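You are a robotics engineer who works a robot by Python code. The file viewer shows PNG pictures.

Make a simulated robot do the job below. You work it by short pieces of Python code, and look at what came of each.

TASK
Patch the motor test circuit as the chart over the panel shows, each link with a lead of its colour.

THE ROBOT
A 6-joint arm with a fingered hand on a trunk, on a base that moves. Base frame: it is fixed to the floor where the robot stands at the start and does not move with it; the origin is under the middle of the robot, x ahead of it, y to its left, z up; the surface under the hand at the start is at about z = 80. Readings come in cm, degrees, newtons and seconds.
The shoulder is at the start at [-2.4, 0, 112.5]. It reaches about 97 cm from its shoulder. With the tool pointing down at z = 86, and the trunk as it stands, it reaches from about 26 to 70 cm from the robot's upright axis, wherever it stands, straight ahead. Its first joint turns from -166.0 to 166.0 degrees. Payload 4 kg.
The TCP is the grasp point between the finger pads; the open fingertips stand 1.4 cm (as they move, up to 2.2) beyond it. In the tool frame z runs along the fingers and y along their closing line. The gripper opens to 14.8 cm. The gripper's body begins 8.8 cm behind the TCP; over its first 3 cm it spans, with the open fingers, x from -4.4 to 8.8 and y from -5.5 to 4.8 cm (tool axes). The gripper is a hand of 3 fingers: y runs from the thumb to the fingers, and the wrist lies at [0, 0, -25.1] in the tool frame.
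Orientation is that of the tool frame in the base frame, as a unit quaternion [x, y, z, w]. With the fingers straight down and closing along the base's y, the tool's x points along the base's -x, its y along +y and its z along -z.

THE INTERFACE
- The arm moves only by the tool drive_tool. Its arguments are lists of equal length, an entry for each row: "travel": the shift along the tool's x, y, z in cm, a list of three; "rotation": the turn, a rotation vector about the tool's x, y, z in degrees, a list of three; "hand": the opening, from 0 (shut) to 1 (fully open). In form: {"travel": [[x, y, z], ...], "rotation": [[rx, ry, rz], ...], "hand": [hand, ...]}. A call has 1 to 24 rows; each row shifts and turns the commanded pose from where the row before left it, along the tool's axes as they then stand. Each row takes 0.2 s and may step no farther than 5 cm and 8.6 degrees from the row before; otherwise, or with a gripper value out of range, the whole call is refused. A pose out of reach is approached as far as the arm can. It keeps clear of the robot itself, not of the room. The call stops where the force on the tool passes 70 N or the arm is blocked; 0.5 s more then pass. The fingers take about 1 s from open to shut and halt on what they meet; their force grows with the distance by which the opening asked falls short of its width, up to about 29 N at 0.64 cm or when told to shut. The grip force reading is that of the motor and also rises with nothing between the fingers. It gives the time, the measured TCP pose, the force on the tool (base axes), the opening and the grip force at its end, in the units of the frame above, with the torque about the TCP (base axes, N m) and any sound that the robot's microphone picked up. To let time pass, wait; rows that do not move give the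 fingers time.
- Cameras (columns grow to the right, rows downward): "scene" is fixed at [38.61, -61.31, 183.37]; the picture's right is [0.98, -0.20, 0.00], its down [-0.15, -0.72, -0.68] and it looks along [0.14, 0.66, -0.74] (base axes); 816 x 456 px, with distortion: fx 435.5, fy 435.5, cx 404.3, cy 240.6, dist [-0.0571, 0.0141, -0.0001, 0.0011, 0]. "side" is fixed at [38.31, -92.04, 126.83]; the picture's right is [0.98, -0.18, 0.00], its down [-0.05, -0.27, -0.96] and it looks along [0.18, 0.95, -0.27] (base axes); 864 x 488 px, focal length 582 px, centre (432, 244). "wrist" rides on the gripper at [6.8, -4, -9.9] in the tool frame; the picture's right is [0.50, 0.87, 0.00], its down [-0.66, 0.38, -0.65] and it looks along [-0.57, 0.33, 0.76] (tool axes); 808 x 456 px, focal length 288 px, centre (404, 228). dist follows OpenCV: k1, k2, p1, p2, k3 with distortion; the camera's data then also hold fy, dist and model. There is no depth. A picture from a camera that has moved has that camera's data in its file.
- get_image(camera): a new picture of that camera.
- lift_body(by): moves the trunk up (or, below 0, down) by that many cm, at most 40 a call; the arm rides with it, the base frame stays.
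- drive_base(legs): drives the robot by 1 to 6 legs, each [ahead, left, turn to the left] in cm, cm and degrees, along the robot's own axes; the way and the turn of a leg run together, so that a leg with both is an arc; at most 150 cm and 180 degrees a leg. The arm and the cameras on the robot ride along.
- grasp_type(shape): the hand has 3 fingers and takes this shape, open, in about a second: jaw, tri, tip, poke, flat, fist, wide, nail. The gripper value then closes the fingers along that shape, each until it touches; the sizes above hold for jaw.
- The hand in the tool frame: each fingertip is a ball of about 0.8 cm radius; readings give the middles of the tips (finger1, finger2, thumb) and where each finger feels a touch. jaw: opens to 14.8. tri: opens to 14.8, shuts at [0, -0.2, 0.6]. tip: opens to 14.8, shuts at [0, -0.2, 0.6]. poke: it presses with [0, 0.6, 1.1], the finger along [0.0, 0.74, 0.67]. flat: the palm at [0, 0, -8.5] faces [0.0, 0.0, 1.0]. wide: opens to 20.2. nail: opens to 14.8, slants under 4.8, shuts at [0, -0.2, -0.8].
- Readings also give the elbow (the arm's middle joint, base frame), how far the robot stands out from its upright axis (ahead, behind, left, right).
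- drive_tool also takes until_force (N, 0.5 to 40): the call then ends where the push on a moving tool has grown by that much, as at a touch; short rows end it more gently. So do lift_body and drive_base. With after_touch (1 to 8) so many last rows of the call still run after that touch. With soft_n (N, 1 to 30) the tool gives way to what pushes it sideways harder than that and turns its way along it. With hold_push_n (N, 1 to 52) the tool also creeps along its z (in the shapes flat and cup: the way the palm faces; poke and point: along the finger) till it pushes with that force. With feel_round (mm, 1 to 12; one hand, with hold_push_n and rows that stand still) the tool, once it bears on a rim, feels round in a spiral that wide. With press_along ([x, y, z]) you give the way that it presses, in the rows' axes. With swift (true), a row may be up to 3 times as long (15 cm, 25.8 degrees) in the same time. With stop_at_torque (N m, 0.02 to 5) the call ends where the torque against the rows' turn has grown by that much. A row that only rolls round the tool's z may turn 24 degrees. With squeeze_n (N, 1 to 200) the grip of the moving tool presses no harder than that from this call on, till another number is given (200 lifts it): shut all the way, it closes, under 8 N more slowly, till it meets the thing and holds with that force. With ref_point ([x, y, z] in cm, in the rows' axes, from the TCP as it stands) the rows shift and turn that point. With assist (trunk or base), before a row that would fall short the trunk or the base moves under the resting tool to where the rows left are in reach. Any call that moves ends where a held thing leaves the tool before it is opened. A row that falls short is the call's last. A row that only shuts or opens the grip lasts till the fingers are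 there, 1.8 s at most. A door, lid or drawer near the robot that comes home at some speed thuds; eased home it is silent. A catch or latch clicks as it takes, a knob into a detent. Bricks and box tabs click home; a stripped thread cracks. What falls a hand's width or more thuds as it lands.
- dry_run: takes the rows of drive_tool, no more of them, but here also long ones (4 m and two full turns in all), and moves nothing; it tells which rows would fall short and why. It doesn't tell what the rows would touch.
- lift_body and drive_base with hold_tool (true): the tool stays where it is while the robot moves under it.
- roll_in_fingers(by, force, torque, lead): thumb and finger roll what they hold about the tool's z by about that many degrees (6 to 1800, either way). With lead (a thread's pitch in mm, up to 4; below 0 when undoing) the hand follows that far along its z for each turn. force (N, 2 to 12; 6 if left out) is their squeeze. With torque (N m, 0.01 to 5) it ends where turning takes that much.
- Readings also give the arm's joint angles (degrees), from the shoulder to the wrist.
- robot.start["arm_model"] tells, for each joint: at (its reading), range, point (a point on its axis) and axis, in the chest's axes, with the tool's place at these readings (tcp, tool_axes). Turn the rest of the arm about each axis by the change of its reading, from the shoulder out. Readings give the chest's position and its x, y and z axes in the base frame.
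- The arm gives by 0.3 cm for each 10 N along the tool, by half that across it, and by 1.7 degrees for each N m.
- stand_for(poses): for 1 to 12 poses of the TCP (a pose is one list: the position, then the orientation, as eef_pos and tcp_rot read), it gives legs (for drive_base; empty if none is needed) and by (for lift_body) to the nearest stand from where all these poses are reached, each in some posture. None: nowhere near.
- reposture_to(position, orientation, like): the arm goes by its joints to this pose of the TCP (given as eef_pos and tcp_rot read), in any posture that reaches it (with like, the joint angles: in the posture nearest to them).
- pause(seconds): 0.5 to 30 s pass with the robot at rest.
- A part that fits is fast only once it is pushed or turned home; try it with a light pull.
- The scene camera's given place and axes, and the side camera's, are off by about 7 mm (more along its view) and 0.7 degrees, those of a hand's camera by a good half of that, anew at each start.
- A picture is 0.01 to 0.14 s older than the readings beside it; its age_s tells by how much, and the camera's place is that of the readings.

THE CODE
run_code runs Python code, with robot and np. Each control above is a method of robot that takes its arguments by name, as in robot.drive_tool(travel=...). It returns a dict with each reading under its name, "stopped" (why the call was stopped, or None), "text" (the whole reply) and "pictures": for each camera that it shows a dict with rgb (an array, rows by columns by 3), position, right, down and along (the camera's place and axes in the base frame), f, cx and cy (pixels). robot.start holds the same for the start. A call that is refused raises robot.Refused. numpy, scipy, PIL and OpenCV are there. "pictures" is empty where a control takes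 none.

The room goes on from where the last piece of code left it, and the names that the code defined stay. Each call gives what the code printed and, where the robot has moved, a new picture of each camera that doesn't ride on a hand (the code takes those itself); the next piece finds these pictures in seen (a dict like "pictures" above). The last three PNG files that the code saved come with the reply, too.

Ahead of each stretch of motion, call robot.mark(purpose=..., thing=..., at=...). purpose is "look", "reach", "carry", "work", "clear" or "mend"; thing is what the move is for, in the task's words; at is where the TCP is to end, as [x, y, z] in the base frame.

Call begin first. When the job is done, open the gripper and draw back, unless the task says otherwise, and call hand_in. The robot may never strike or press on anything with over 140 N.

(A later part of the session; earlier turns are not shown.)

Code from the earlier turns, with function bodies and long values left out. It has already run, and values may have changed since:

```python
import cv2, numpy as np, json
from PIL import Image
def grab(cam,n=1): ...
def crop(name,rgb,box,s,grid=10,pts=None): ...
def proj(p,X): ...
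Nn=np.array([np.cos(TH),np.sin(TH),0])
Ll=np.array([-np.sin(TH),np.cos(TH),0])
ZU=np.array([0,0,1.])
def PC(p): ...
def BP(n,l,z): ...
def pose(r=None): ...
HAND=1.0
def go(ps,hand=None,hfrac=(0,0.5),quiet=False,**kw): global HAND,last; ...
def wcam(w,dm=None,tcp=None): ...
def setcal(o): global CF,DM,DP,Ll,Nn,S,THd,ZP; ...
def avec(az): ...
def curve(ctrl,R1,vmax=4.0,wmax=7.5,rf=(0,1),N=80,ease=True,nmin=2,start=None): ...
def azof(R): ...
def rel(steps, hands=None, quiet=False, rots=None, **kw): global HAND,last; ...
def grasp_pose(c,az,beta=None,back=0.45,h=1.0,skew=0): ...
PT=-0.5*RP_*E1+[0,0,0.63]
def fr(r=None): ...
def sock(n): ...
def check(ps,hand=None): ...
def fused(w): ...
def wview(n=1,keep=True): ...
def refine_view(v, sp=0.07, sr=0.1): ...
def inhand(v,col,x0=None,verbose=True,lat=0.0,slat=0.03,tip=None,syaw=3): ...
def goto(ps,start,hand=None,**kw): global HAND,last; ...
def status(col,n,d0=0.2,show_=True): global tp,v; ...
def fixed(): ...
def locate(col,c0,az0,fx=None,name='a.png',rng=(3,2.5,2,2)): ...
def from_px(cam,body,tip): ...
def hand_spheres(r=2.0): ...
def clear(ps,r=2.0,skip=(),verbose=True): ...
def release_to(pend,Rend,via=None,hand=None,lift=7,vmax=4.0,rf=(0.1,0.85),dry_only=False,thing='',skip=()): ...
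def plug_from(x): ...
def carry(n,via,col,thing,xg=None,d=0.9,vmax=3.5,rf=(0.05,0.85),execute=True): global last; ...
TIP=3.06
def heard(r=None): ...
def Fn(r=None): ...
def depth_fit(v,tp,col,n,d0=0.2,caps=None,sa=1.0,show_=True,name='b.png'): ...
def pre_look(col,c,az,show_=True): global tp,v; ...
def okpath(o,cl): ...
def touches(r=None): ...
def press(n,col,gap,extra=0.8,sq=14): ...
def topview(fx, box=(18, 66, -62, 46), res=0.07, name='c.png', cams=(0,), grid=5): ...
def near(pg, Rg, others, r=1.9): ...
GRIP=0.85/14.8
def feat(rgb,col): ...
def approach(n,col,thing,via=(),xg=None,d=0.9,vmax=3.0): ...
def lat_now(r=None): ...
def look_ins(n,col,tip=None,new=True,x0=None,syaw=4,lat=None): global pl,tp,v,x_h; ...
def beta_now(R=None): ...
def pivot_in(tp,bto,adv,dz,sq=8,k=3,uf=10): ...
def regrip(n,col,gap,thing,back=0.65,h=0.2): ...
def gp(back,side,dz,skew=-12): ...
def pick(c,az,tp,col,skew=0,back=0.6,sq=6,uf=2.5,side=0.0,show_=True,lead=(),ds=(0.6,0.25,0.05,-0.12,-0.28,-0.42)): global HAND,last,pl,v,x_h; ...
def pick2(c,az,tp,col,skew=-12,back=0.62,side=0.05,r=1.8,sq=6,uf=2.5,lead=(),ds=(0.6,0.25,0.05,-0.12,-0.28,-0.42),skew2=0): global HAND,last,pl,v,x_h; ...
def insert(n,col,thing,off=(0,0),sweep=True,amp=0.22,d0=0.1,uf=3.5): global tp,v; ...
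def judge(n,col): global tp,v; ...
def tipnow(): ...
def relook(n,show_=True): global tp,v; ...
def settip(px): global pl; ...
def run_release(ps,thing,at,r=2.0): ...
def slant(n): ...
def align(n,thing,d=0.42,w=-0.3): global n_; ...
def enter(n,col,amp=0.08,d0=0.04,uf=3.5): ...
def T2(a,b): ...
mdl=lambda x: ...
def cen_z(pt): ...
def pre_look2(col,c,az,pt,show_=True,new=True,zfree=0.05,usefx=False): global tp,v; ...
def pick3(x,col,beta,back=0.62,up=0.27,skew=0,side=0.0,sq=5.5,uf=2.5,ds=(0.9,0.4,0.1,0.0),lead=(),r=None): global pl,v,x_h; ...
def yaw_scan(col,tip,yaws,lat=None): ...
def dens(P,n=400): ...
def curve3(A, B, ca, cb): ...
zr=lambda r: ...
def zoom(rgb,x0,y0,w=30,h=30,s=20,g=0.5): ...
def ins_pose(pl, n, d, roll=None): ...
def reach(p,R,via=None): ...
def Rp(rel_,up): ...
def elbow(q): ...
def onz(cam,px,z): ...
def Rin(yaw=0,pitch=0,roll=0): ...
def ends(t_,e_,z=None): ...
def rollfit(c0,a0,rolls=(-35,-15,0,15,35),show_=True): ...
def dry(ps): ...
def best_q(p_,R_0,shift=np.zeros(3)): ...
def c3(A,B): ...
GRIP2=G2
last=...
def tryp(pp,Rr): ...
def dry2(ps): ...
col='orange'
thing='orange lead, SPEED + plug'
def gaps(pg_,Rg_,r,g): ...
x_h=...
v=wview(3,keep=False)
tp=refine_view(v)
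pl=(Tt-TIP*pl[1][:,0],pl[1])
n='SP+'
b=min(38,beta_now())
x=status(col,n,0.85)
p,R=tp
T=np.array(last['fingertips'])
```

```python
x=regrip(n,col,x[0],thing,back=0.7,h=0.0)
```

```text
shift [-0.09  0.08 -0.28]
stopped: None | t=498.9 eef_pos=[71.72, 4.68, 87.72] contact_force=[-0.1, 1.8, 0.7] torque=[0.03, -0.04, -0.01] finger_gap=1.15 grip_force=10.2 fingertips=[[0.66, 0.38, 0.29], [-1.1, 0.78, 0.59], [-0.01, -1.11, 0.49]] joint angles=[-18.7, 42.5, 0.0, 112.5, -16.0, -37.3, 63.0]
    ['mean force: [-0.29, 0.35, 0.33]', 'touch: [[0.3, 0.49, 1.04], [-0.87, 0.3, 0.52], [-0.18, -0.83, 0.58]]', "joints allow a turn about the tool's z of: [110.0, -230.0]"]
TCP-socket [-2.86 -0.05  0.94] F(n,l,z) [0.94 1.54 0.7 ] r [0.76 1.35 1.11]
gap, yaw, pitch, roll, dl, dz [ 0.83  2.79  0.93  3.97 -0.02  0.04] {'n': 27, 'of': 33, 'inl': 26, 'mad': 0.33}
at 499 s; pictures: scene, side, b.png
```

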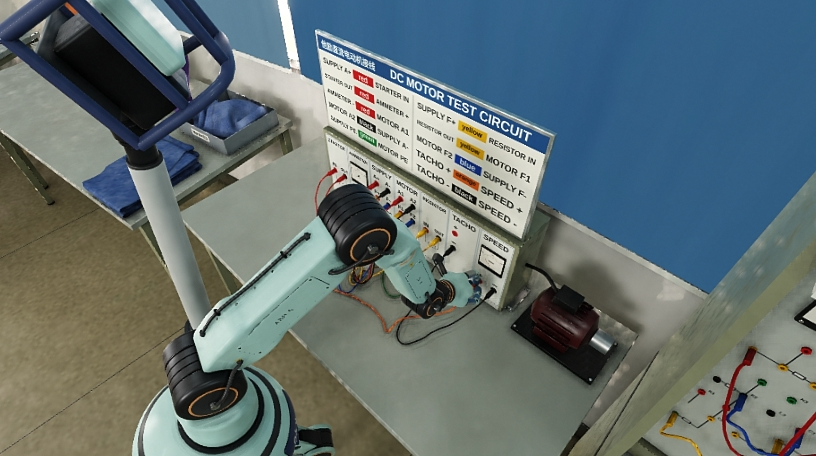

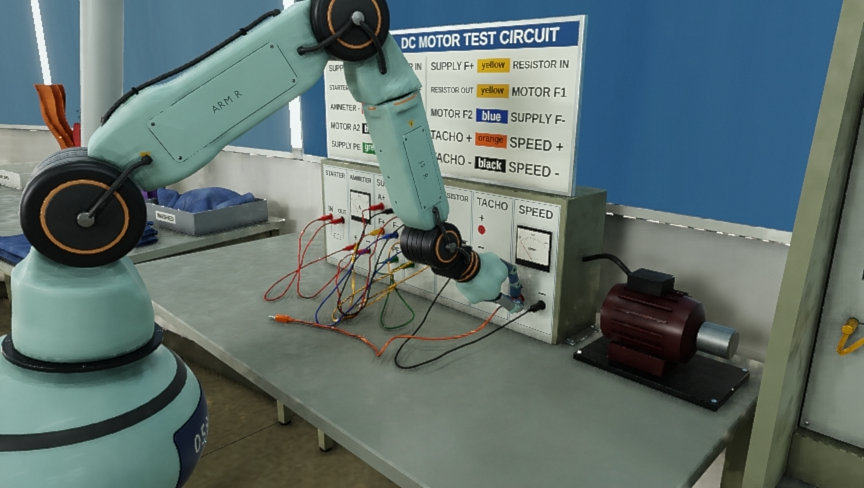

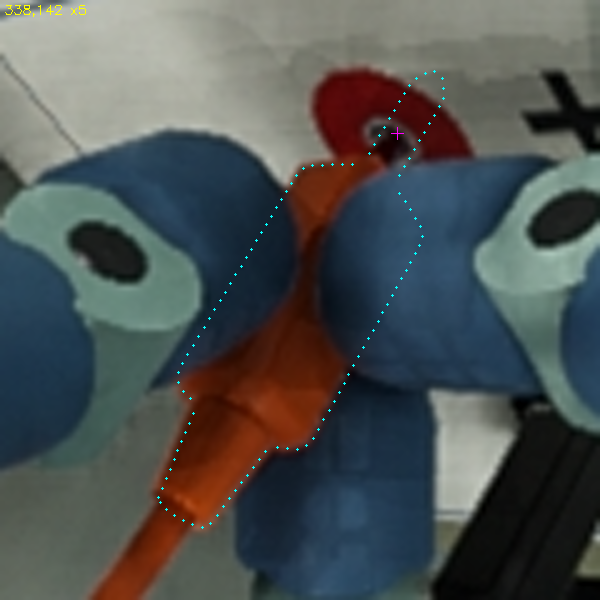

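```python
robot.mark(purpose='work',thing=thing,at=(pose()[0]+0.8*Nn).tolist())
good=press(n,col,x[0])
fx=fixed(); topview(fx,box=(20,66,-45,25),res=0.07,cams=(0,))
```

```text
stopped: None | t=500.6 eef_pos=[72.38, 5.13, 87.64] contact_force=[-10.9, -6.1, 1.3] torque=[0.03, 0.0, 0.03] finger_gap=1.31 grip_force=14.4 fingertips=[[0.57, 0.38, 0.17], [-1.13, 0.53, 0.49], [-0.01, -1.11, 0.49]] joint angles=[-19.0, 43.1, 0.0, 110.4, -16.0, -35.3, 63.5]
    ['touch: [[0.38, 0.04, 0.97], [-0.95, 0.2, 0.47], [-0.18, -0.82, 0.66]]', "joints allow a turn about the tool's z of: [110.0, -230.0]", 'heard: snap']
push [-12.44   1.16   1.3 ] snap True
pull [2.48 1.11 0.17] [] None
TCP-socket [-2.23  0.02  0.94] F(n,l,z) [1.75 0.25 0.2 ] r [0.84 1.28 1.11]
gap, yaw, pitch, roll, dl, dz [ 0.23  0.87  0.73  0.28 -0.01  0.01] {'n': 19, 'of': 31, 'inl': 18, 'mad': 0.23}
HOLDS
at 502 s; pictures: scene, side, b.png, c.png
```

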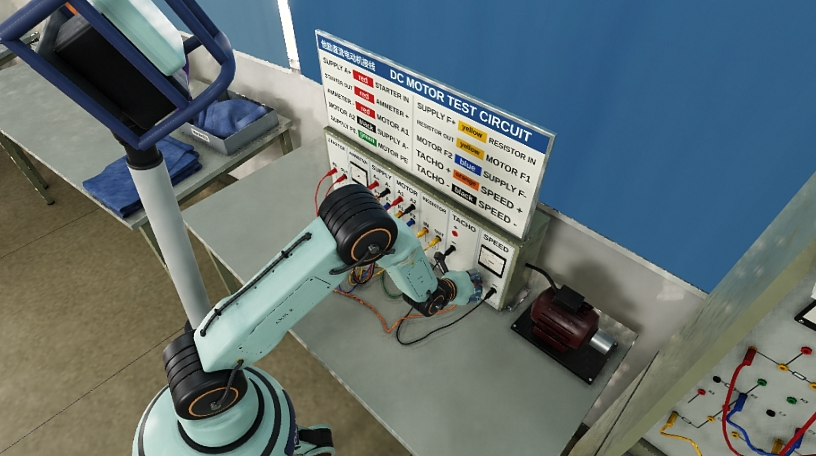

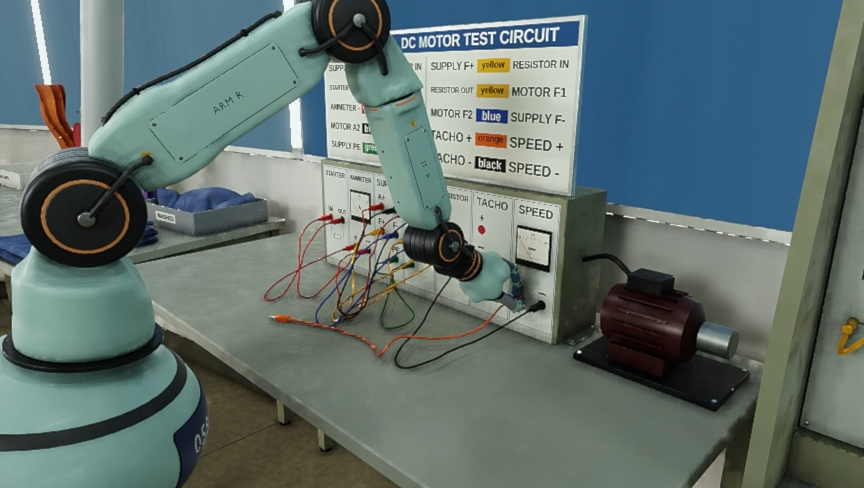

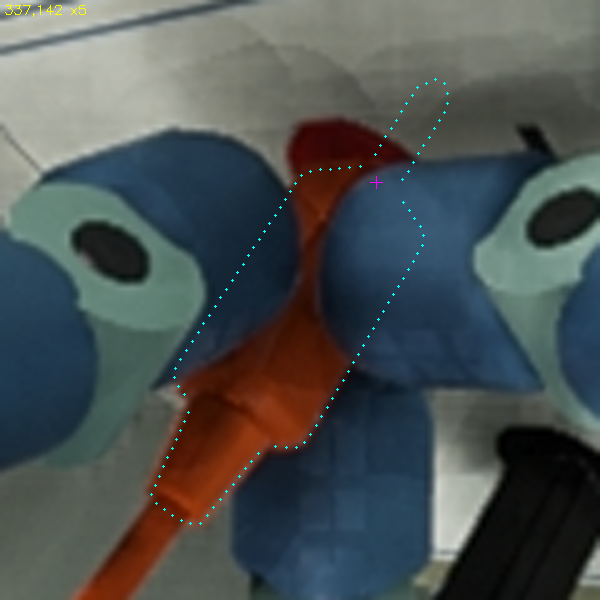

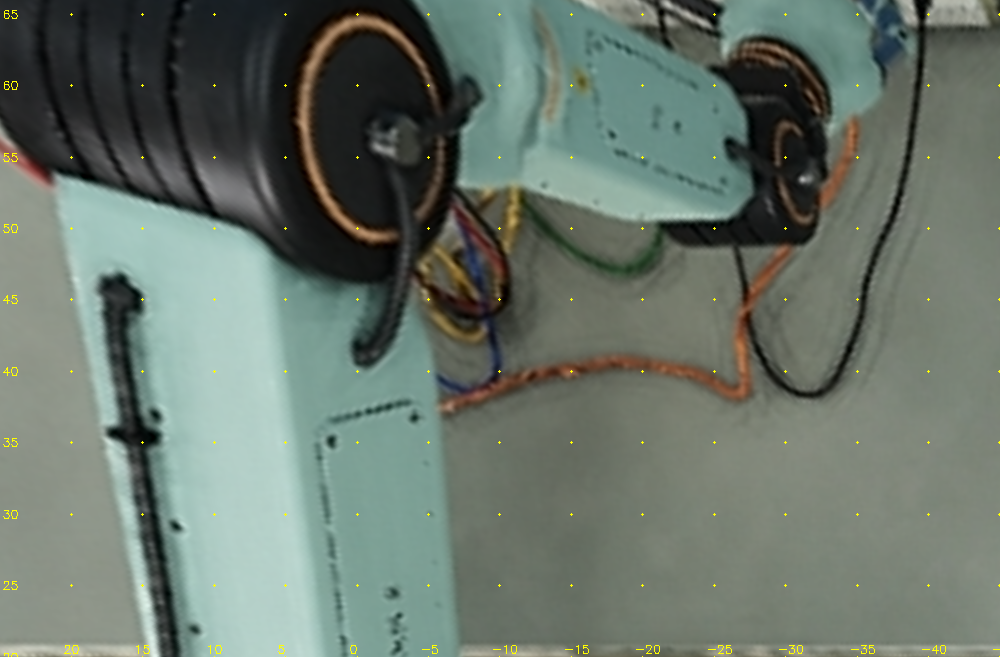

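```python
crop('a.png',fx[1]['rgb'],(255,300,325,340),14)
c0=onz(fx[1],(282,319),ZP); print(c0,PC(c0))
```

```text
[29.05 19.04 80.6 ] [34.72 -0.79 80.6 ]
at 502 s; pictures: a.png
```

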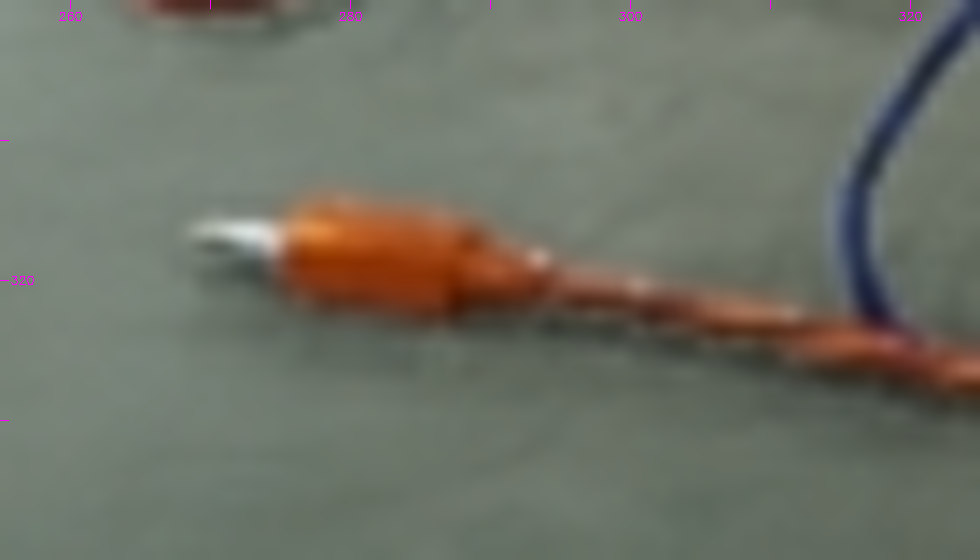

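```python
A_,B_=onz(fx[1],(268.5,316.7),ZP),onz(fx[1],(294,320),ZP); d=A_-B_; print(np.linalg.norm(d),np.degrees(np.arctan2(d[1],d[0])))
az0=np.degrees(np.arctan2(d[1],d[0]))
c,az=locate('orange',onz(fx[1],(281.5,318.5),ZP),az0,[fx[1]],'a.png')
for s in (0,):
    print(best_q(*grasp_pose(c,az,back=0.65)))
pg,Rg=grasp_pose(c,az,back=0.65); pre=pg+[0,0,1.6]-0.3*avec(az)
print(PC(pg),PC(pg+Rg@[0,0,-25.1]))
ps,o,cl=release_to(pre,Rg,via=[BP(42,-28,100),pre+[0,0,9]-6*avec(az)],lift=6,rf=(0.1,0.9))
print(okpath(o,cl),dry2(ps)); print(o[::2,:6].round())
```

```text
5.708971207804952 153.04646444471803
plug at [29.12 19.21 80.6 ] panel [34.88 -0.69 80.6 ] az 149.8 rel 115.3 {'n': 24, 'of': 24, 'inl': 24, 'mad': 0.18}
([-37, 54, 106, -123, -60, 78], 41)
[35.21 -1.38 81.98] [ 44.19 -20.42  95.66]
rows 21 end [ -37.   51.  107. -123.  -61.   79.] max err 0.01 min margin 22.0 min|j6| 37.0 max step 13.0
clearance {'panel': 4.3, 'table': 1.6, 'plugs': 2.1} {'panel': (0, np.int64(0)), 'table': (17, np.int64(10)), 'plugs': (0, ('SP+', 10))}
True every row is in reach
[[ -19.   43.  111.  -16.  -37.   63.]
 [ -18.   39.  117.  -16.  -38.   63.]
 [ -13.   34.  122.  -39.  -41.   71.]
 [  -9.   31.  124.  -62.  -45.   78.]
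 [  -7.   30.  125.  -80.  -50.   82.]
 [  -8.   30.  125.  -94.  -54.   83.]
 [ -12.   31.  123. -104.  -57.   83.]
 [ -18.   34.  120. -112.  -59.   82.]
 [ -26.   39.  115. -119.  -61.   82.]
 [ -33.   46.  108. -127.  -64.   82.]
 [ -37.   51.  107. -123.  -61.   79.]]
at 502 s; pictures: scene, side, a.png
```

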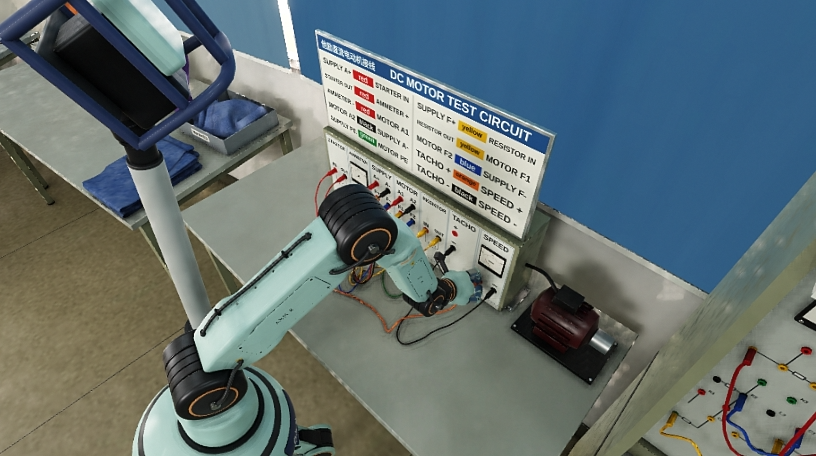

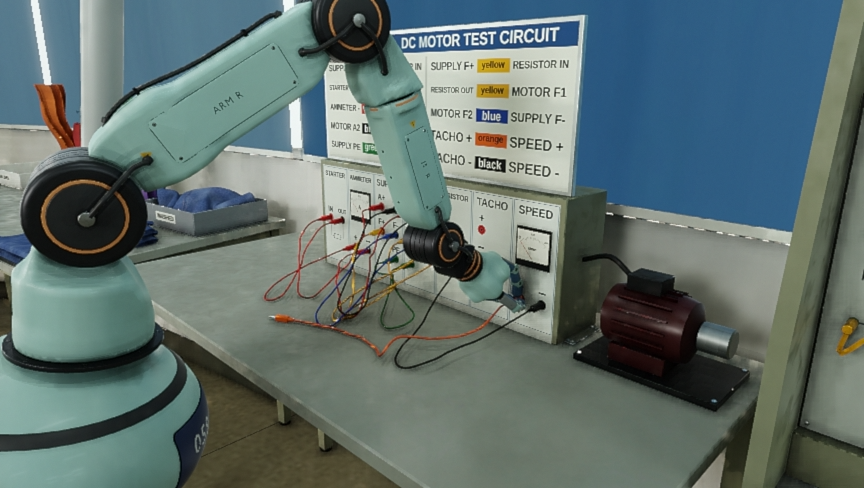

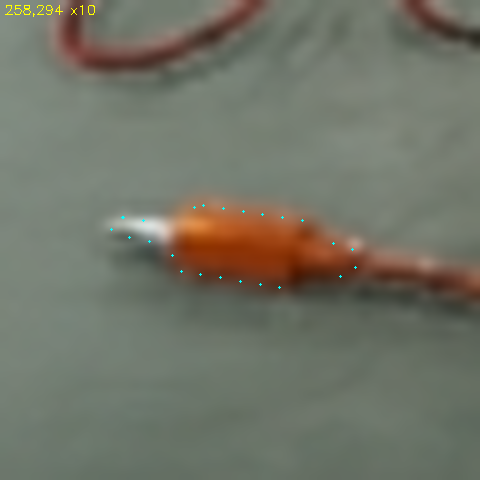

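```python
for p_,R_ in ps: print(PC(p_).round(1),PC(p_+R_@[0,0,-25.1]).round(1),PC(p_+R_@[6.8,-4,-9.9]).round(1))
print(PC(sock('T-')),PC(sock('T+')),PC(sock('SP+')))
```

```text
[ 62.4 -36.7  87.7] [ 41.8 -35.8 102. ] [ 56.8 -29.6  96.5]
[ 61.7 -36.7  88.1] [ 41.1 -35.8 102.5] [ 56.1 -29.6  97. ]
[ 59.9 -36.4  89.3] [ 39.4 -35.5 103.6] [ 54.3 -29.3  98.2]
[ 57.9 -35.6  90.6] [ 37.3 -36.6 104.9] [ 51.6 -29.1  99.4]
[ 56.2 -34.7  91.5] [ 35.9 -38.4 105.7] [ 49.1 -29.  100.3]
[ 54.4 -33.6  92.3] [ 34.7 -39.9 106.5] [ 46.7 -28.9 101.1]
[ 52.6 -32.2  93. ] [ 33.9 -41.  107.2] [ 44.3 -28.5 101.9]
[ 50.8 -30.5  93.6] [ 33.4 -41.7 107.8] [ 42.1 -28.  102.5]
[ 49.1 -28.7  94.1] [ 33.2 -42.  108.2] [ 40.1 -27.3 102.9]
[ 47.3 -26.6  94.4] [ 33.3 -41.9 108.4] [ 38.3 -26.4 103.2]
[ 45.7 -24.4  94.4] [ 33.7 -41.4 108.4] [ 36.7 -25.4 103.2]
[ 44.2 -22.   94.3] [ 34.4 -40.5 108.3] [ 35.3 -24.2 103.1]
[ 42.7 -19.5  93.9] [ 35.4 -39.1 107.8] [ 34.2 -22.8 102.7]
[ 41.4 -17.   93.4] [ 36.6 -37.4 107.2] [ 33.4 -21.3 102.1]
[ 40.2 -14.4  92.6] [ 38.1 -35.3 106.4] [ 32.8 -19.8 101.3]
[ 39.2 -11.9  91.6] [ 39.7 -32.9 105.3] [ 32.5 -18.2 100.3]
[38.2 -9.5 90.4] [ 41.4 -30.2 104.1] [ 32.4 -16.6  99.1]
[37.4 -7.2 89. ] [ 43.2 -27.4 102.7] [ 32.5 -15.   97.7]
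[36.7 -5.1 87.5] [ 45.  -24.4 101.1] [ 32.8 -13.5  96.1]
[35.8 -2.6 85. ] [ 44.7 -21.7  98.7] [ 32.2 -11.2  93.6]
[35.3 -1.7 83.6] [ 44.3 -20.7  97.3] [ 31.8 -10.2  92.2]
[ 64.59 -26.74  92.62] [ 64.59 -26.74  98.43] [ 64.59 -36.73  86.82]
at 502 s; pictures: none, as the robot has not moved
```

```python
thing='orange lead, TACHO + plug'; col='orange'
run_release(ps,thing,pg,r=2.0)
c,az=pre_look(col,c,az)
fx=fixed(); topview(fx,box=(20,66,-45,25),res=0.07,cams=(0,))
```

```text
stopped: None | t=506.6 eef_pos=[30.05, 18.72, 83.79] contact_force=[-0.1, 0.4, 0.6] torque=[0.01, 0.02, 0.0] finger_gap=2.55 grip_force=0.0 fingertips=[[1.63, 0.88, 0.54], [-1.76, 1.03, 0.63], [-0.06, -1.98, 0.55]] joint angles=[-37.2, 51.5, 0.0, 106.4, -123.3, -60.9, 79.4]
    ["joints allow a turn about the tool's z of: [90.0, -250.0]"]
wrist fit [ 29.18  19.32 152.09] {'n': 51, 'of': 54, 'inl': 50, 'mad': 0.14} moved by [0.06 0.11] 2.3
at 507 s; pictures: scene, side, b.png, c.png
```

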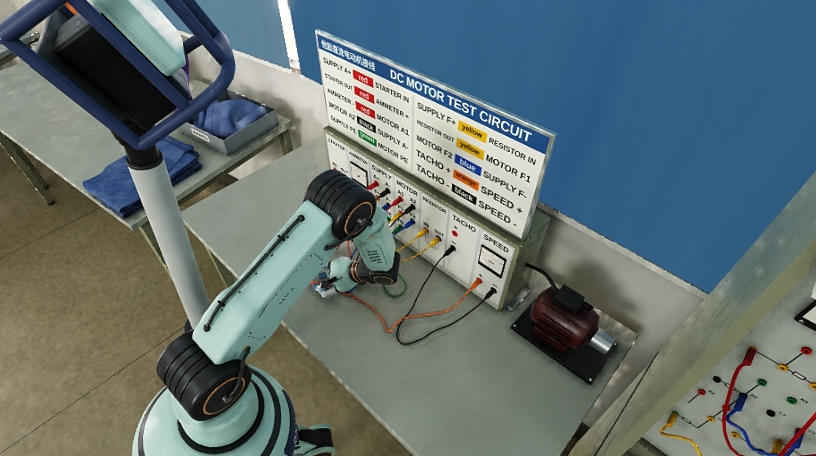

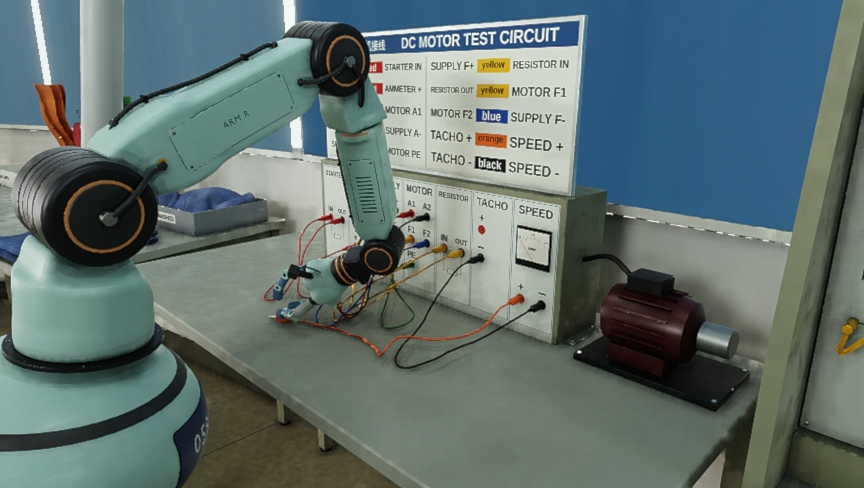

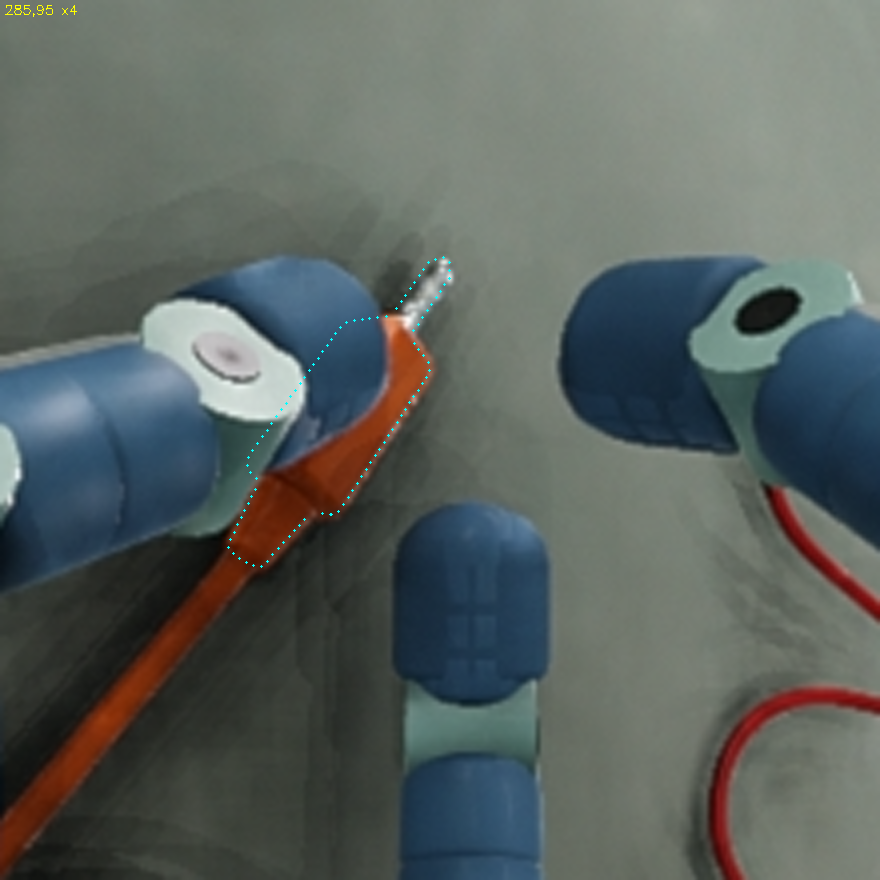

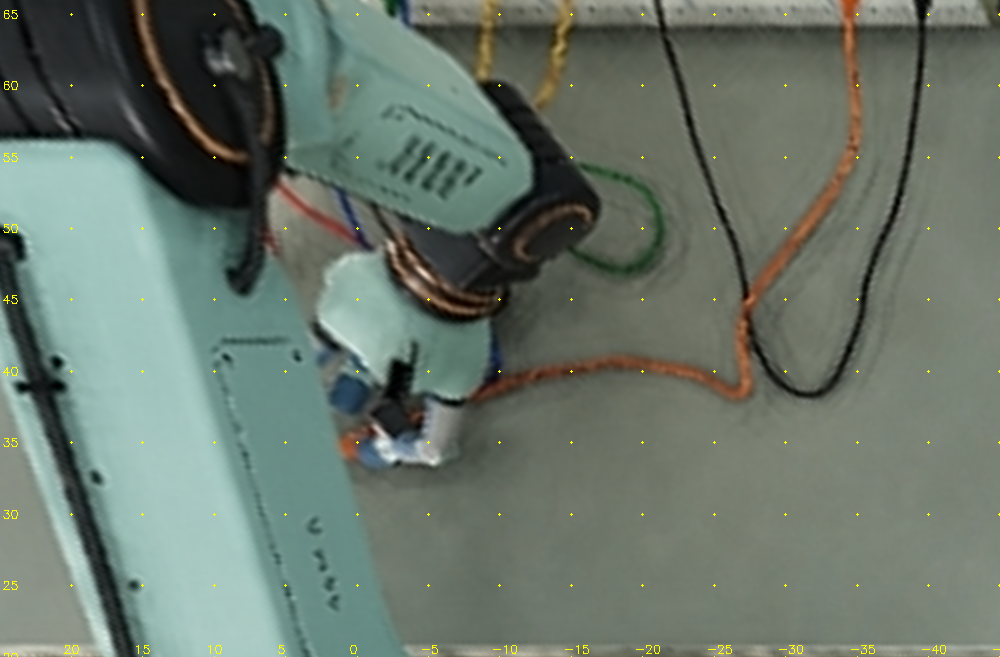

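```python
ok=pick(c,az,tp,col,skew=0,back=0.6,side=0,sq=5.5); print(ok,x_h)
```

```text
stopped: None | t=509.6 eef_pos=[29.82, 18.99, 81.65] contact_force=[0.2, -0.5, 0.4] torque=[0.0, -0.01, -0.01] finger_gap=1.13 grip_force=3.0 fingertips=[[0.8, 0.51, 0.27], [-0.95, 0.9, 0.57], [-0.03, -1.31, 0.69]] joint angles=[-37.8, 54.7, 0.0, 103.4, -125.2, -60.9, 79.0]
    ['mean force: [-0.05, -0.42, 1.92]', 'touch: [-, [-0.78, 0.4, 0.55], [-0.26, -0.75, 0.71]]', "joints allow a turn about the tool's z of: [90.0, -250.0]", 'a touch in row 6; it went on from row 7']
TCP over plan -0.33 tips z [82.3  81.02 80.71] r [0.95 1.31 1.31] [None, [-0.78, 0.4, 0.55], [-0.26, -0.75, 0.71]]
in hand [ 0.62  0.02 -0.2   7.76  2.05 -1.25] {'n': 29, 'of': 36, 'inl': 24, 'mad': 0.49}
True [ 0.62  0.02 -0.2   7.76  2.05 -1.25]
at 510 s; pictures: scene, side, a.png
```

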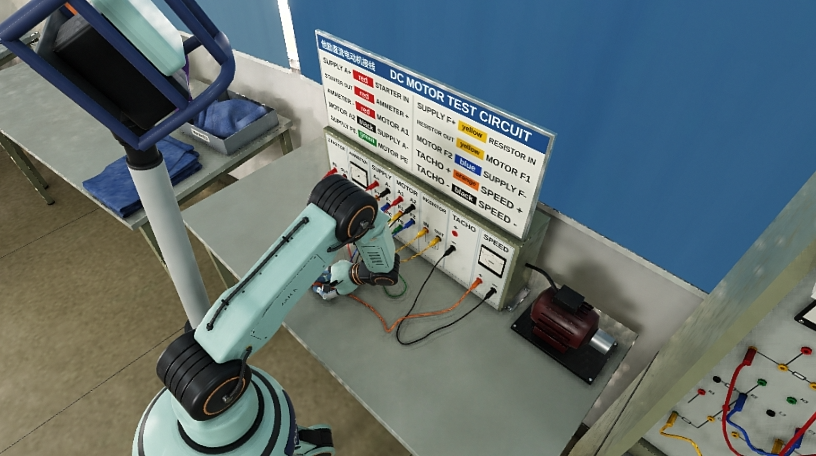

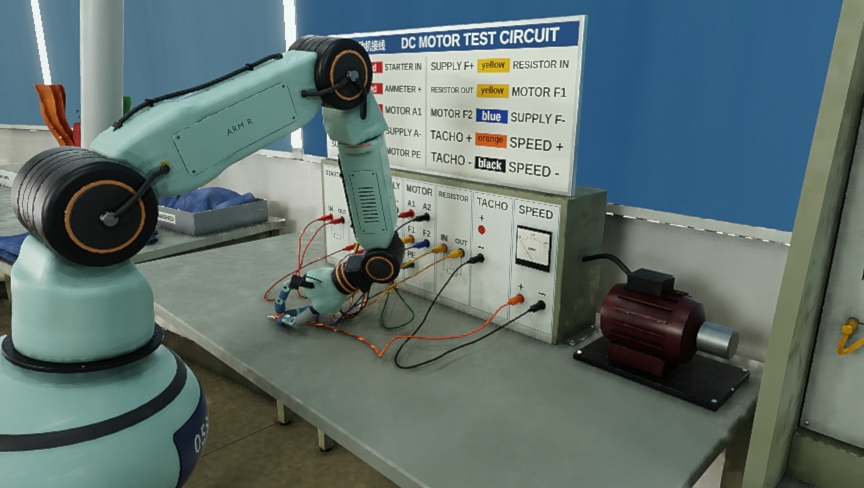

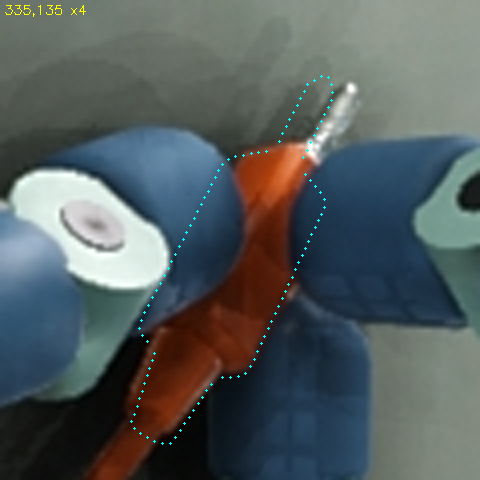

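```python
n='T+'
pi_,Ri=ins_pose(plug_from([0.65,0,-0.15,0,-5,0]),n,1.1)
p,R=pose()
ps=[(p+[0,0,0.15],R),(p+[0,0,0.9],R)]
ps+=curve([p+[0,0,9],BP(34,-18,100),pi_-14*Nn+[0,0,2.0],pi_],Ri,vmax=3.3,wmax=8,rf=(0.05,0.85),start=ps[-1])
o=check(ps); cl=clear(ps[2:],r=1.4); print(dry2(ps))
for (p_,R_),q in zip(ps,o): print(PC(p_).round(1),PC(p_+R_@[0,0,-25.1]).round(1),q[:6].round())
```

```text
rows 21 end [-31.  23. 120.  -1. -22.  56.] max err 0.02 min margin 2.0 min|j6| 22.0 max step 17.0
clearance {'panel': 2.6, 'table': 2.5, 'plugs': 4.6} {'panel': (18, np.int64(0)), 'table': (0, np.int64(10)), 'plugs': (18, ('T-', 10))}
every row is in reach
[35.3 -1.3 81.8] [ 45.2 -19.9  95.5] [ -38.   55.  103. -125.  -61.   79.]
[35.3 -1.3 82.6] [ 45.2 -19.9  96.2] [ -38.   54.  104. -125.  -61.   80.]
[35.3 -1.5 84.3] [ 45.  -20.2  98. ] [ -38.   51.  105. -126.  -62.   81.]
[35.3 -2.3 86. ] [ 42.4 -22.   99.8] [ -36.   47.  112. -119.  -59.   79.]
[35.3 -3.4 87.8] [ 39.8 -23.9 101.6] [ -34.   42.  118. -113.  -57.   77.]
[35.5 -4.9 89.5] [ 37.1 -25.7 103.5] [ -31.   38.  124. -107.  -55.   76.]
[35.7 -6.6 91.1] [ 34.6 -27.3 105.2] [ -29.   34.  129. -101.  -53.   74.]
[36.1 -8.5 92.6] [ 32.2 -28.8 106.9] [-26.  30. 134. -95. -52.  74.]
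[ 36.7 -10.5  94.1] [ 30.1 -30.  108.4] [-23.  26. 137. -90. -51.  73.]
[ 37.5 -12.6  95.4] [ 28.4 -30.9 109.9] [-21.  22. 140. -84. -50.  74.]
[ 38.5 -14.7  96.5] [ 27.  -31.5 111.2] [-20.  19. 143. -79. -49.  75.]
[ 39.7 -16.7  97.6] [ 26.1 -31.7 112.4] [-19.  16. 144. -72. -47.  75.]
[ 41.2 -18.7  98.4] [ 25.7 -31.6 113.4] [-19.  14. 145. -65. -44.  76.]
[ 42.9 -20.5  99.1] [ 25.9 -31.  114.2] [-20.  13. 145. -56. -41.  76.]
[ 44.9 -22.1  99.7] [ 26.6 -30.2 114.9] [-23.  12. 144. -46. -38.  74.]
[ 47.  -23.5 100. ] [ 27.9 -28.9 115.3] [-25.  12. 142. -33. -34.  70.]
[ 49.4 -24.7 100.2] [ 29.7 -27.4 115.6] [-29.  13. 139. -17. -31.  64.]
[ 52.  -25.6 100.3] [ 32.2 -25.7 115.7] [-32.  15. 135.   0. -28.  55.]
[ 55.1 -26.4 100.1] [ 35.3 -26.4 115.6] [-31.  18. 129.  -1. -26.  56.]
[ 58.3 -26.7  99.8] [ 38.5 -26.7 115.3] [-31.  22. 123.  -2. -23.  56.]
[ 59.8 -26.7  99.6] [ 40.  -26.7 115.1] [-31.  23. 120.  -1. -22.  56.]
at 510 s; pictures: scene, side
```

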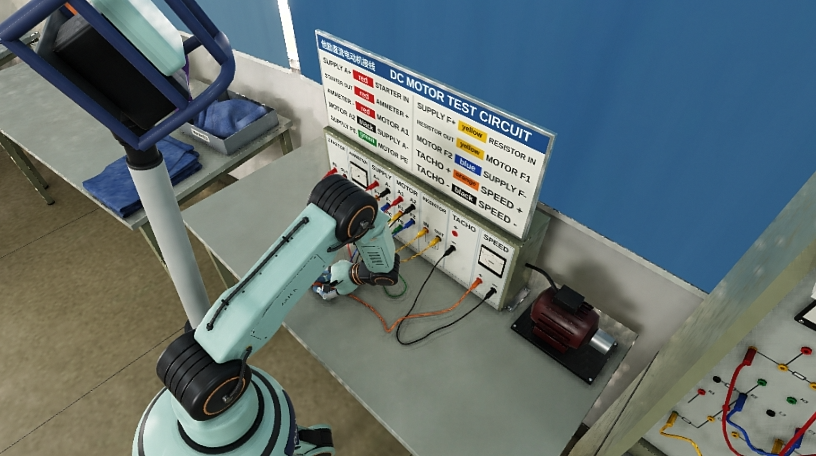

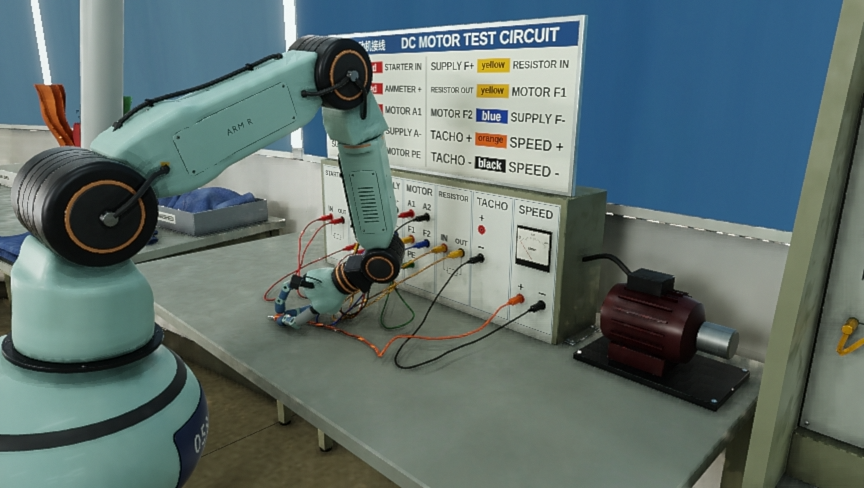

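```python
ps=[(p+[0,0,0.15],R),(p+[0,0,0.9],R)]
ps+=curve([p+[0,0,9],BP(41,-17,100),pi_-11*Nn+[0,0,1.5],pi_],Ri,vmax=3.3,wmax=7.5,rf=(0.05,0.88),start=ps[-1])
o=check(ps); cl=clear(ps[2:],r=1.4); d=dry2(ps); print(d)
if okpath(o,cl) and 'short' not in d:
    robot.mark(purpose='carry',thing=thing,at=pi_.tolist())
    go(ps)
    x_h=np.array([0.62,0,-0.2,1.5,-4,0]); look_ins(n,col)
```

```text
rows 21 end [-31.  23. 120.  -1. -22.  56.] max err 0.02 min margin 9.0 min|j6| 22.0 max step 17.0
clearance {'panel': 2.6, 'table': 2.5, 'plugs': 4.6} {'panel': (18, np.int64(0)), 'table': (0, np.int64(10)), 'plugs': (18, ('T-', 10))}
every row is in reach
stopped: None | t=514.3 eef_pos=[64.17, 11.82, 99.79] contact_force=[-0.3, 0.1, -0.2] torque=[-0.02, -0.03, -0.01] finger_gap=0.9 grip_force=3.2 fingertips=[[0.78, 0.48, 0.31], [-0.9, 0.89, 0.57], [-0.04, -1.27, 0.71]] joint angles=[-30.8, 23.1, 0.0, 120.4, -2.8, -22.0, 57.1]
    ['touch: [-, [-0.69, 0.29, 0.67], [-0.16, -0.82, 0.59]]', "joints allow a turn about the tool's z of: [110.0, -230.0]"]
['R_OUT', 'T+', 'T-']
view shift [ 0.02 -0.02 -0.02 -0.01 -0.01 -0.01] res px 0.09
lat -0.01 in hand [  0.8    0.05   0.11   4.07 -10.    -2.55] axis height at pinch -0.03 {'n': 33, 'of': 36, 'inl': 32, 'mad': 0.1}
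tip - socket (n,l,z) [-1.07  0.32  0.77] axis [0.99 0.07 0.09] tip px [433.31 153.09]
at 514 s; pictures: scene, side, b.png
```

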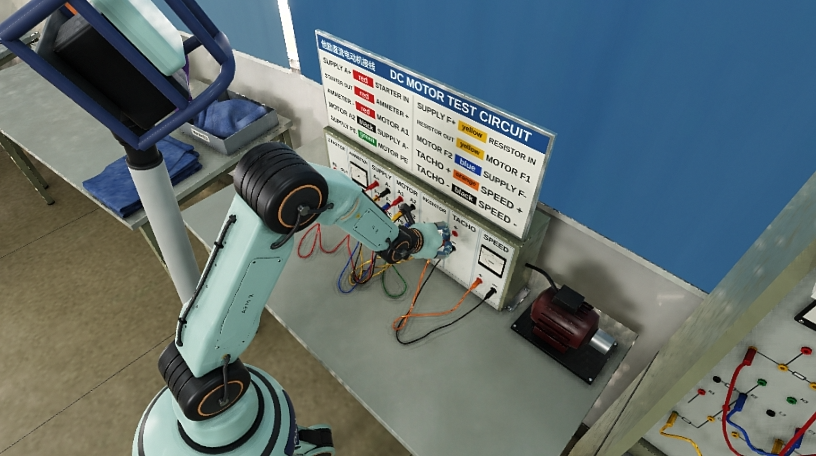

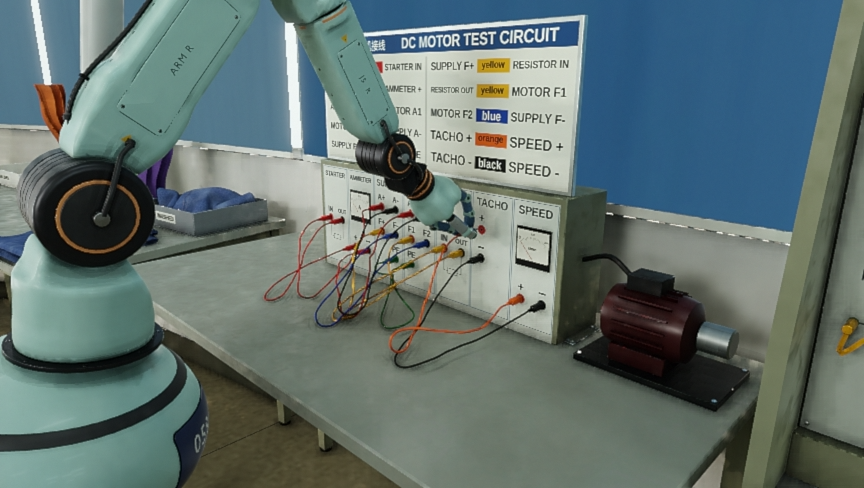

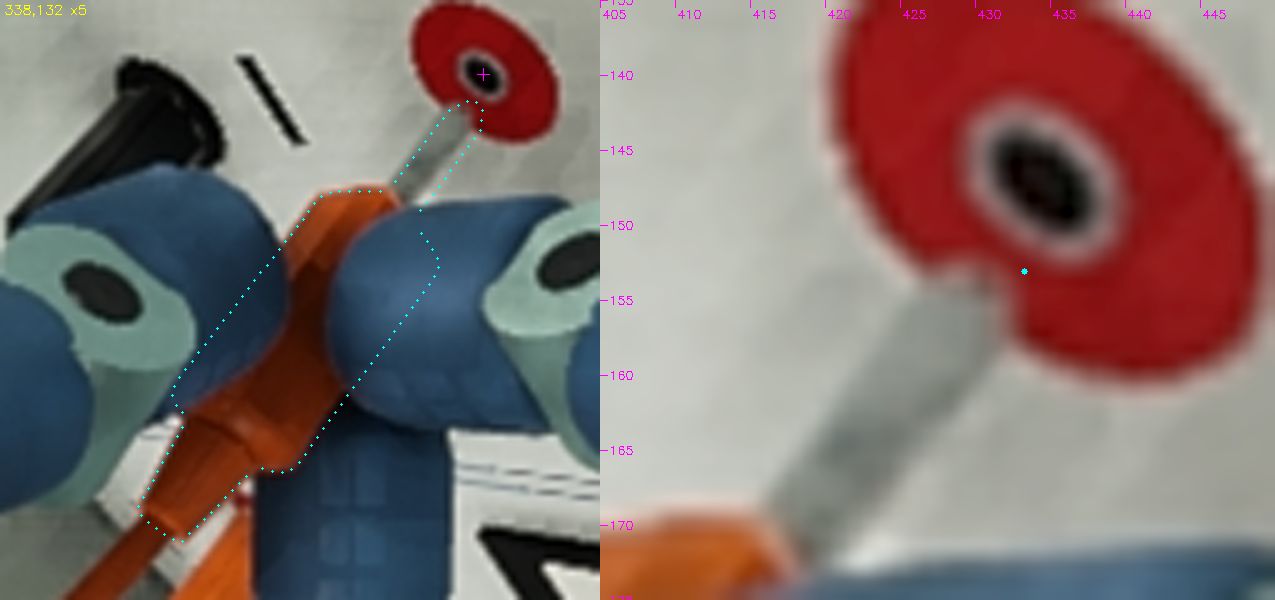

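```python
look_ins(n,col,tip=np.array([430.5,153.3]),new=False,x0=x_h)
for s in (2,8):
    xs=x_h.copy(); look_ins(n,col,tip=np.array([430.5,153.3]),new=False,x0=xs,syaw=s)
look_ins(n,col,tip=np.array([430.5,153.3]),new=False,x0=x_h)
print(last['touch'])
```

```text
lat -0.01 in hand [ 0.82  0.04  0.03  3.75 -7.52 -8.48] axis height at pinch -0.07 {'n': 32, 'of': 36, 'inl': 30, 'mad': 0.19}
tip - socket (n,l,z) [-1.05  0.29  0.56] axis [1.   0.07 0.05] tip px [430.71 153.49]
lat -0.01 in hand [  0.82   0.05   0.04   3.68  -7.4  -10.36] axis height at pinch -0.07 {'n': 33, 'of': 37, 'inl': 30, 'mad': 0.15}
tip - socket (n,l,z) [-1.04  0.29  0.56] axis [1.   0.07 0.05] tip px [430.71 153.48]
lat -0.01 in hand [ 0.83  0.04  0.03  3.7  -7.46 -9.35] axis height at pinch -0.08 {'n': 32, 'of': 36, 'inl': 28, 'mad': 0.16}
tip - socket (n,l,z) [-1.04  0.29  0.55] axis [1.   0.07 0.05] tip px [430.7  153.46]
lat -0.01 in hand [ 0.82  0.04  0.03  3.75 -7.51 -8.32] axis height at pinch -0.07 {'n': 32, 'of': 36, 'inl': 29, 'mad': 0.21}
tip - socket (n,l,z) [-1.05  0.29  0.56] axis [1.   0.07 0.05] tip px [430.71 153.47]
[None, [-0.69, 0.29, 0.67], [-0.16, -0.82, 0.59]]
at 514 s; pictures: b.png
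```

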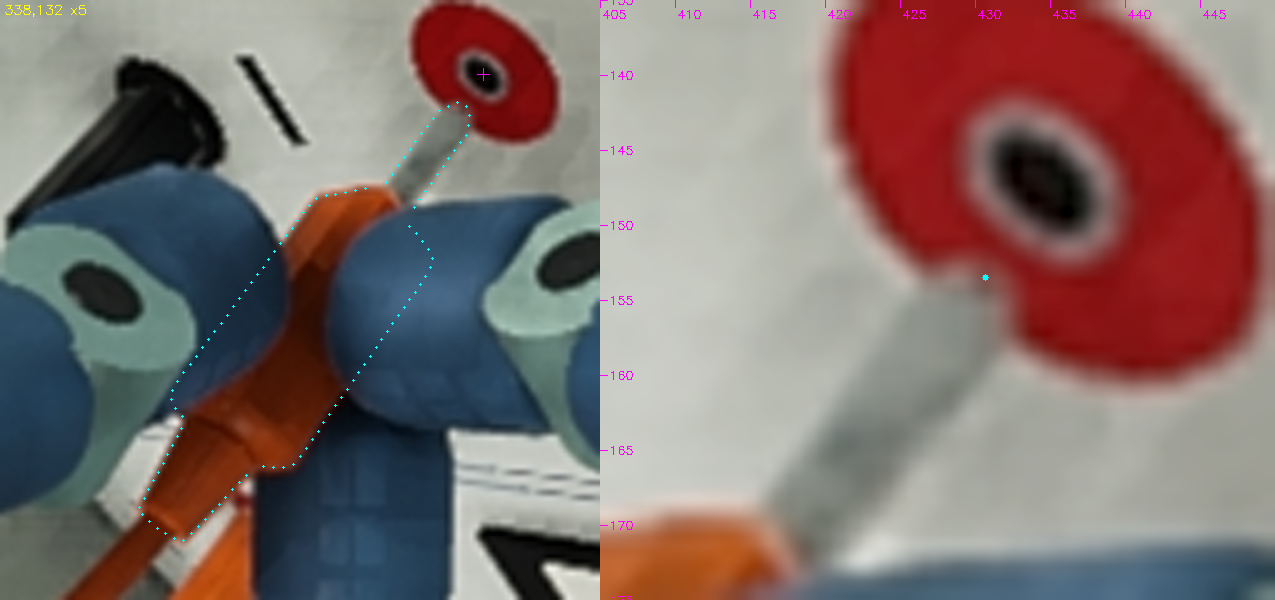

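```python
fx=fixed()
T=tp[0]+tp[1]@(pl[0]+TIP*pl[1][:,0])
ims=[]
for q in fx:
    u=proj(q,T)[0]; h=proj(q,sock(n))[0]; print(u,h)
    x0,y0=int(u[0])-18,int(u[1])-16
    b=cv2.resize(q['rgb'][y0:y0+32,x0:x0+36],None,fx=16,fy=16,interpolation=cv2.INTER_CUBIC).copy()
    cv2.circle(b,(int((u[0]-x0)*16),int((u[1]-y0)*16)),3,(0,255,255),-1)
    cv2.drawMarker(b,(int((h[0]-x0)*16),int((h[1]-y0)*16)),(255,0,255),cv2.MARKER_CROSS,12,1)
    ims.append(b)
Image.fromarray(np.hstack(ims)).save('a.png')
print(slant(n),PC(slant(n)[1]))
```

```text
[451.67 233.68] [454.84 233.59]
[477.13 227.59] [481.65 229.72]
(np.float64(0.6666914202519342), array([ 0.32, -0.46, -0.83])) [-0.   -0.56 -0.83]
at 514 s; pictures: a.png
```

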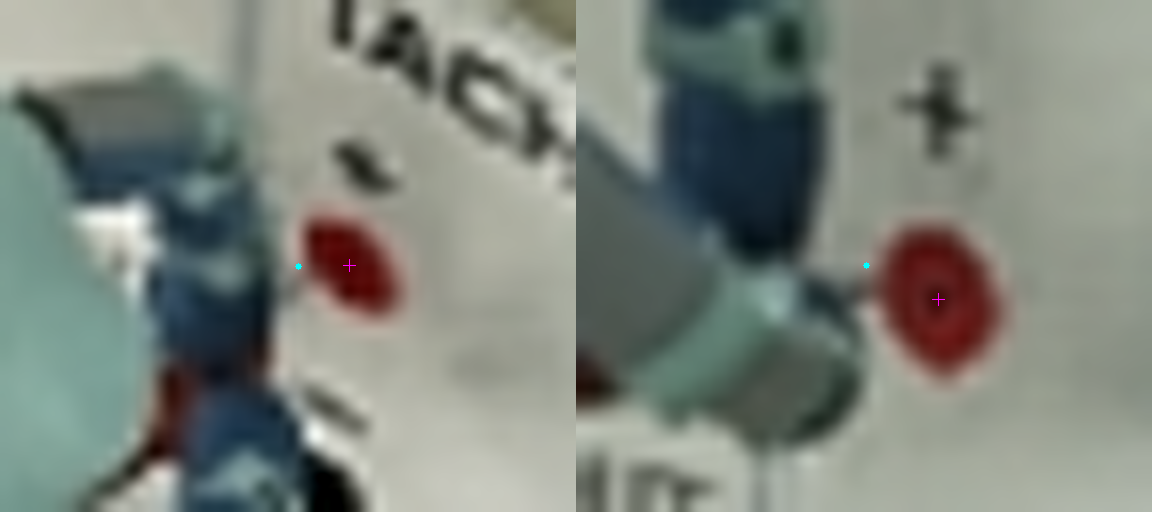

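```python
S=np.mean([robot.get_image('side')['pictures']['side']['rgb'].astype(float) for _ in range(10)],0) if False else grab('side',10)['rgb'].astype(float)
Sc=grab('scene',10)['rgb'].astype(float)
ims=[]
for q,im in ((fx[0],Sc),(fx[1],S)):
    u=proj(q,T)[0]; h=proj(q,sock(n))[0]
    x0,y0=int(u[0])-10,int(u[1])-9
    b=cv2.resize(im[y0:y0+20,x0:x0+20],None,fx=28,fy=28,interpolation=cv2.INTER_CUBIC); b=np.clip((b-40)*1.6,0,255).astype(np.uint8).copy()
    cam=wcam(v,tcp=tp); r_=T-cam['position']; r_/=np.linalg.norm(r_)
    for s in (0,0.2,0.4,0.6):
        for back in (0,0.8):
            w=proj(q,T+s*r_-back*(tp[1]@pl[1][:,0]))[0]; cv2.circle(b,(int((w[0]-x0)*28),int((w[1]-y0)*28)),3,(0,255,255) if back==0 else (255,255,0),-1)
    cv2.drawMarker(b,(int((h[0]-x0)*28),int((h[1]-y0)*28)),(255,0,255),cv2.MARKER_CROSS,12,1)
    ims.append(b)
Image.fromarray(np.hstack(ims)).save('a.png')
print(S[223:234,472:481].mean(2).round().astype(int))
print(PC(r_))
```

```text
[[ 29  53 117 144 142 142 141 138 134]
 [ 24  59 131 144 142 144 147 141 138]
 [ 20  71 144 138 135 139 142  97  76]
 [ 38  95 141 138 137 134 103  56  39]
 [ 77 111 137 138 140 134  80  42  46]
 [114  76  88 109 102  95  66  46  51]
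 [123  58  42  68  72  90  62  47  48]
 [118  79  63  54 113 156  90  46  55]
 [107 107 112  80  86 154 111  57  51]
 [ 89  99 104 124  93 143 158 101  55]
 [ 78  81  84  84 106 143 164 144 100]]
[ 0.62 -0.42 -0.66]
at 514 s; pictures: a.png
```

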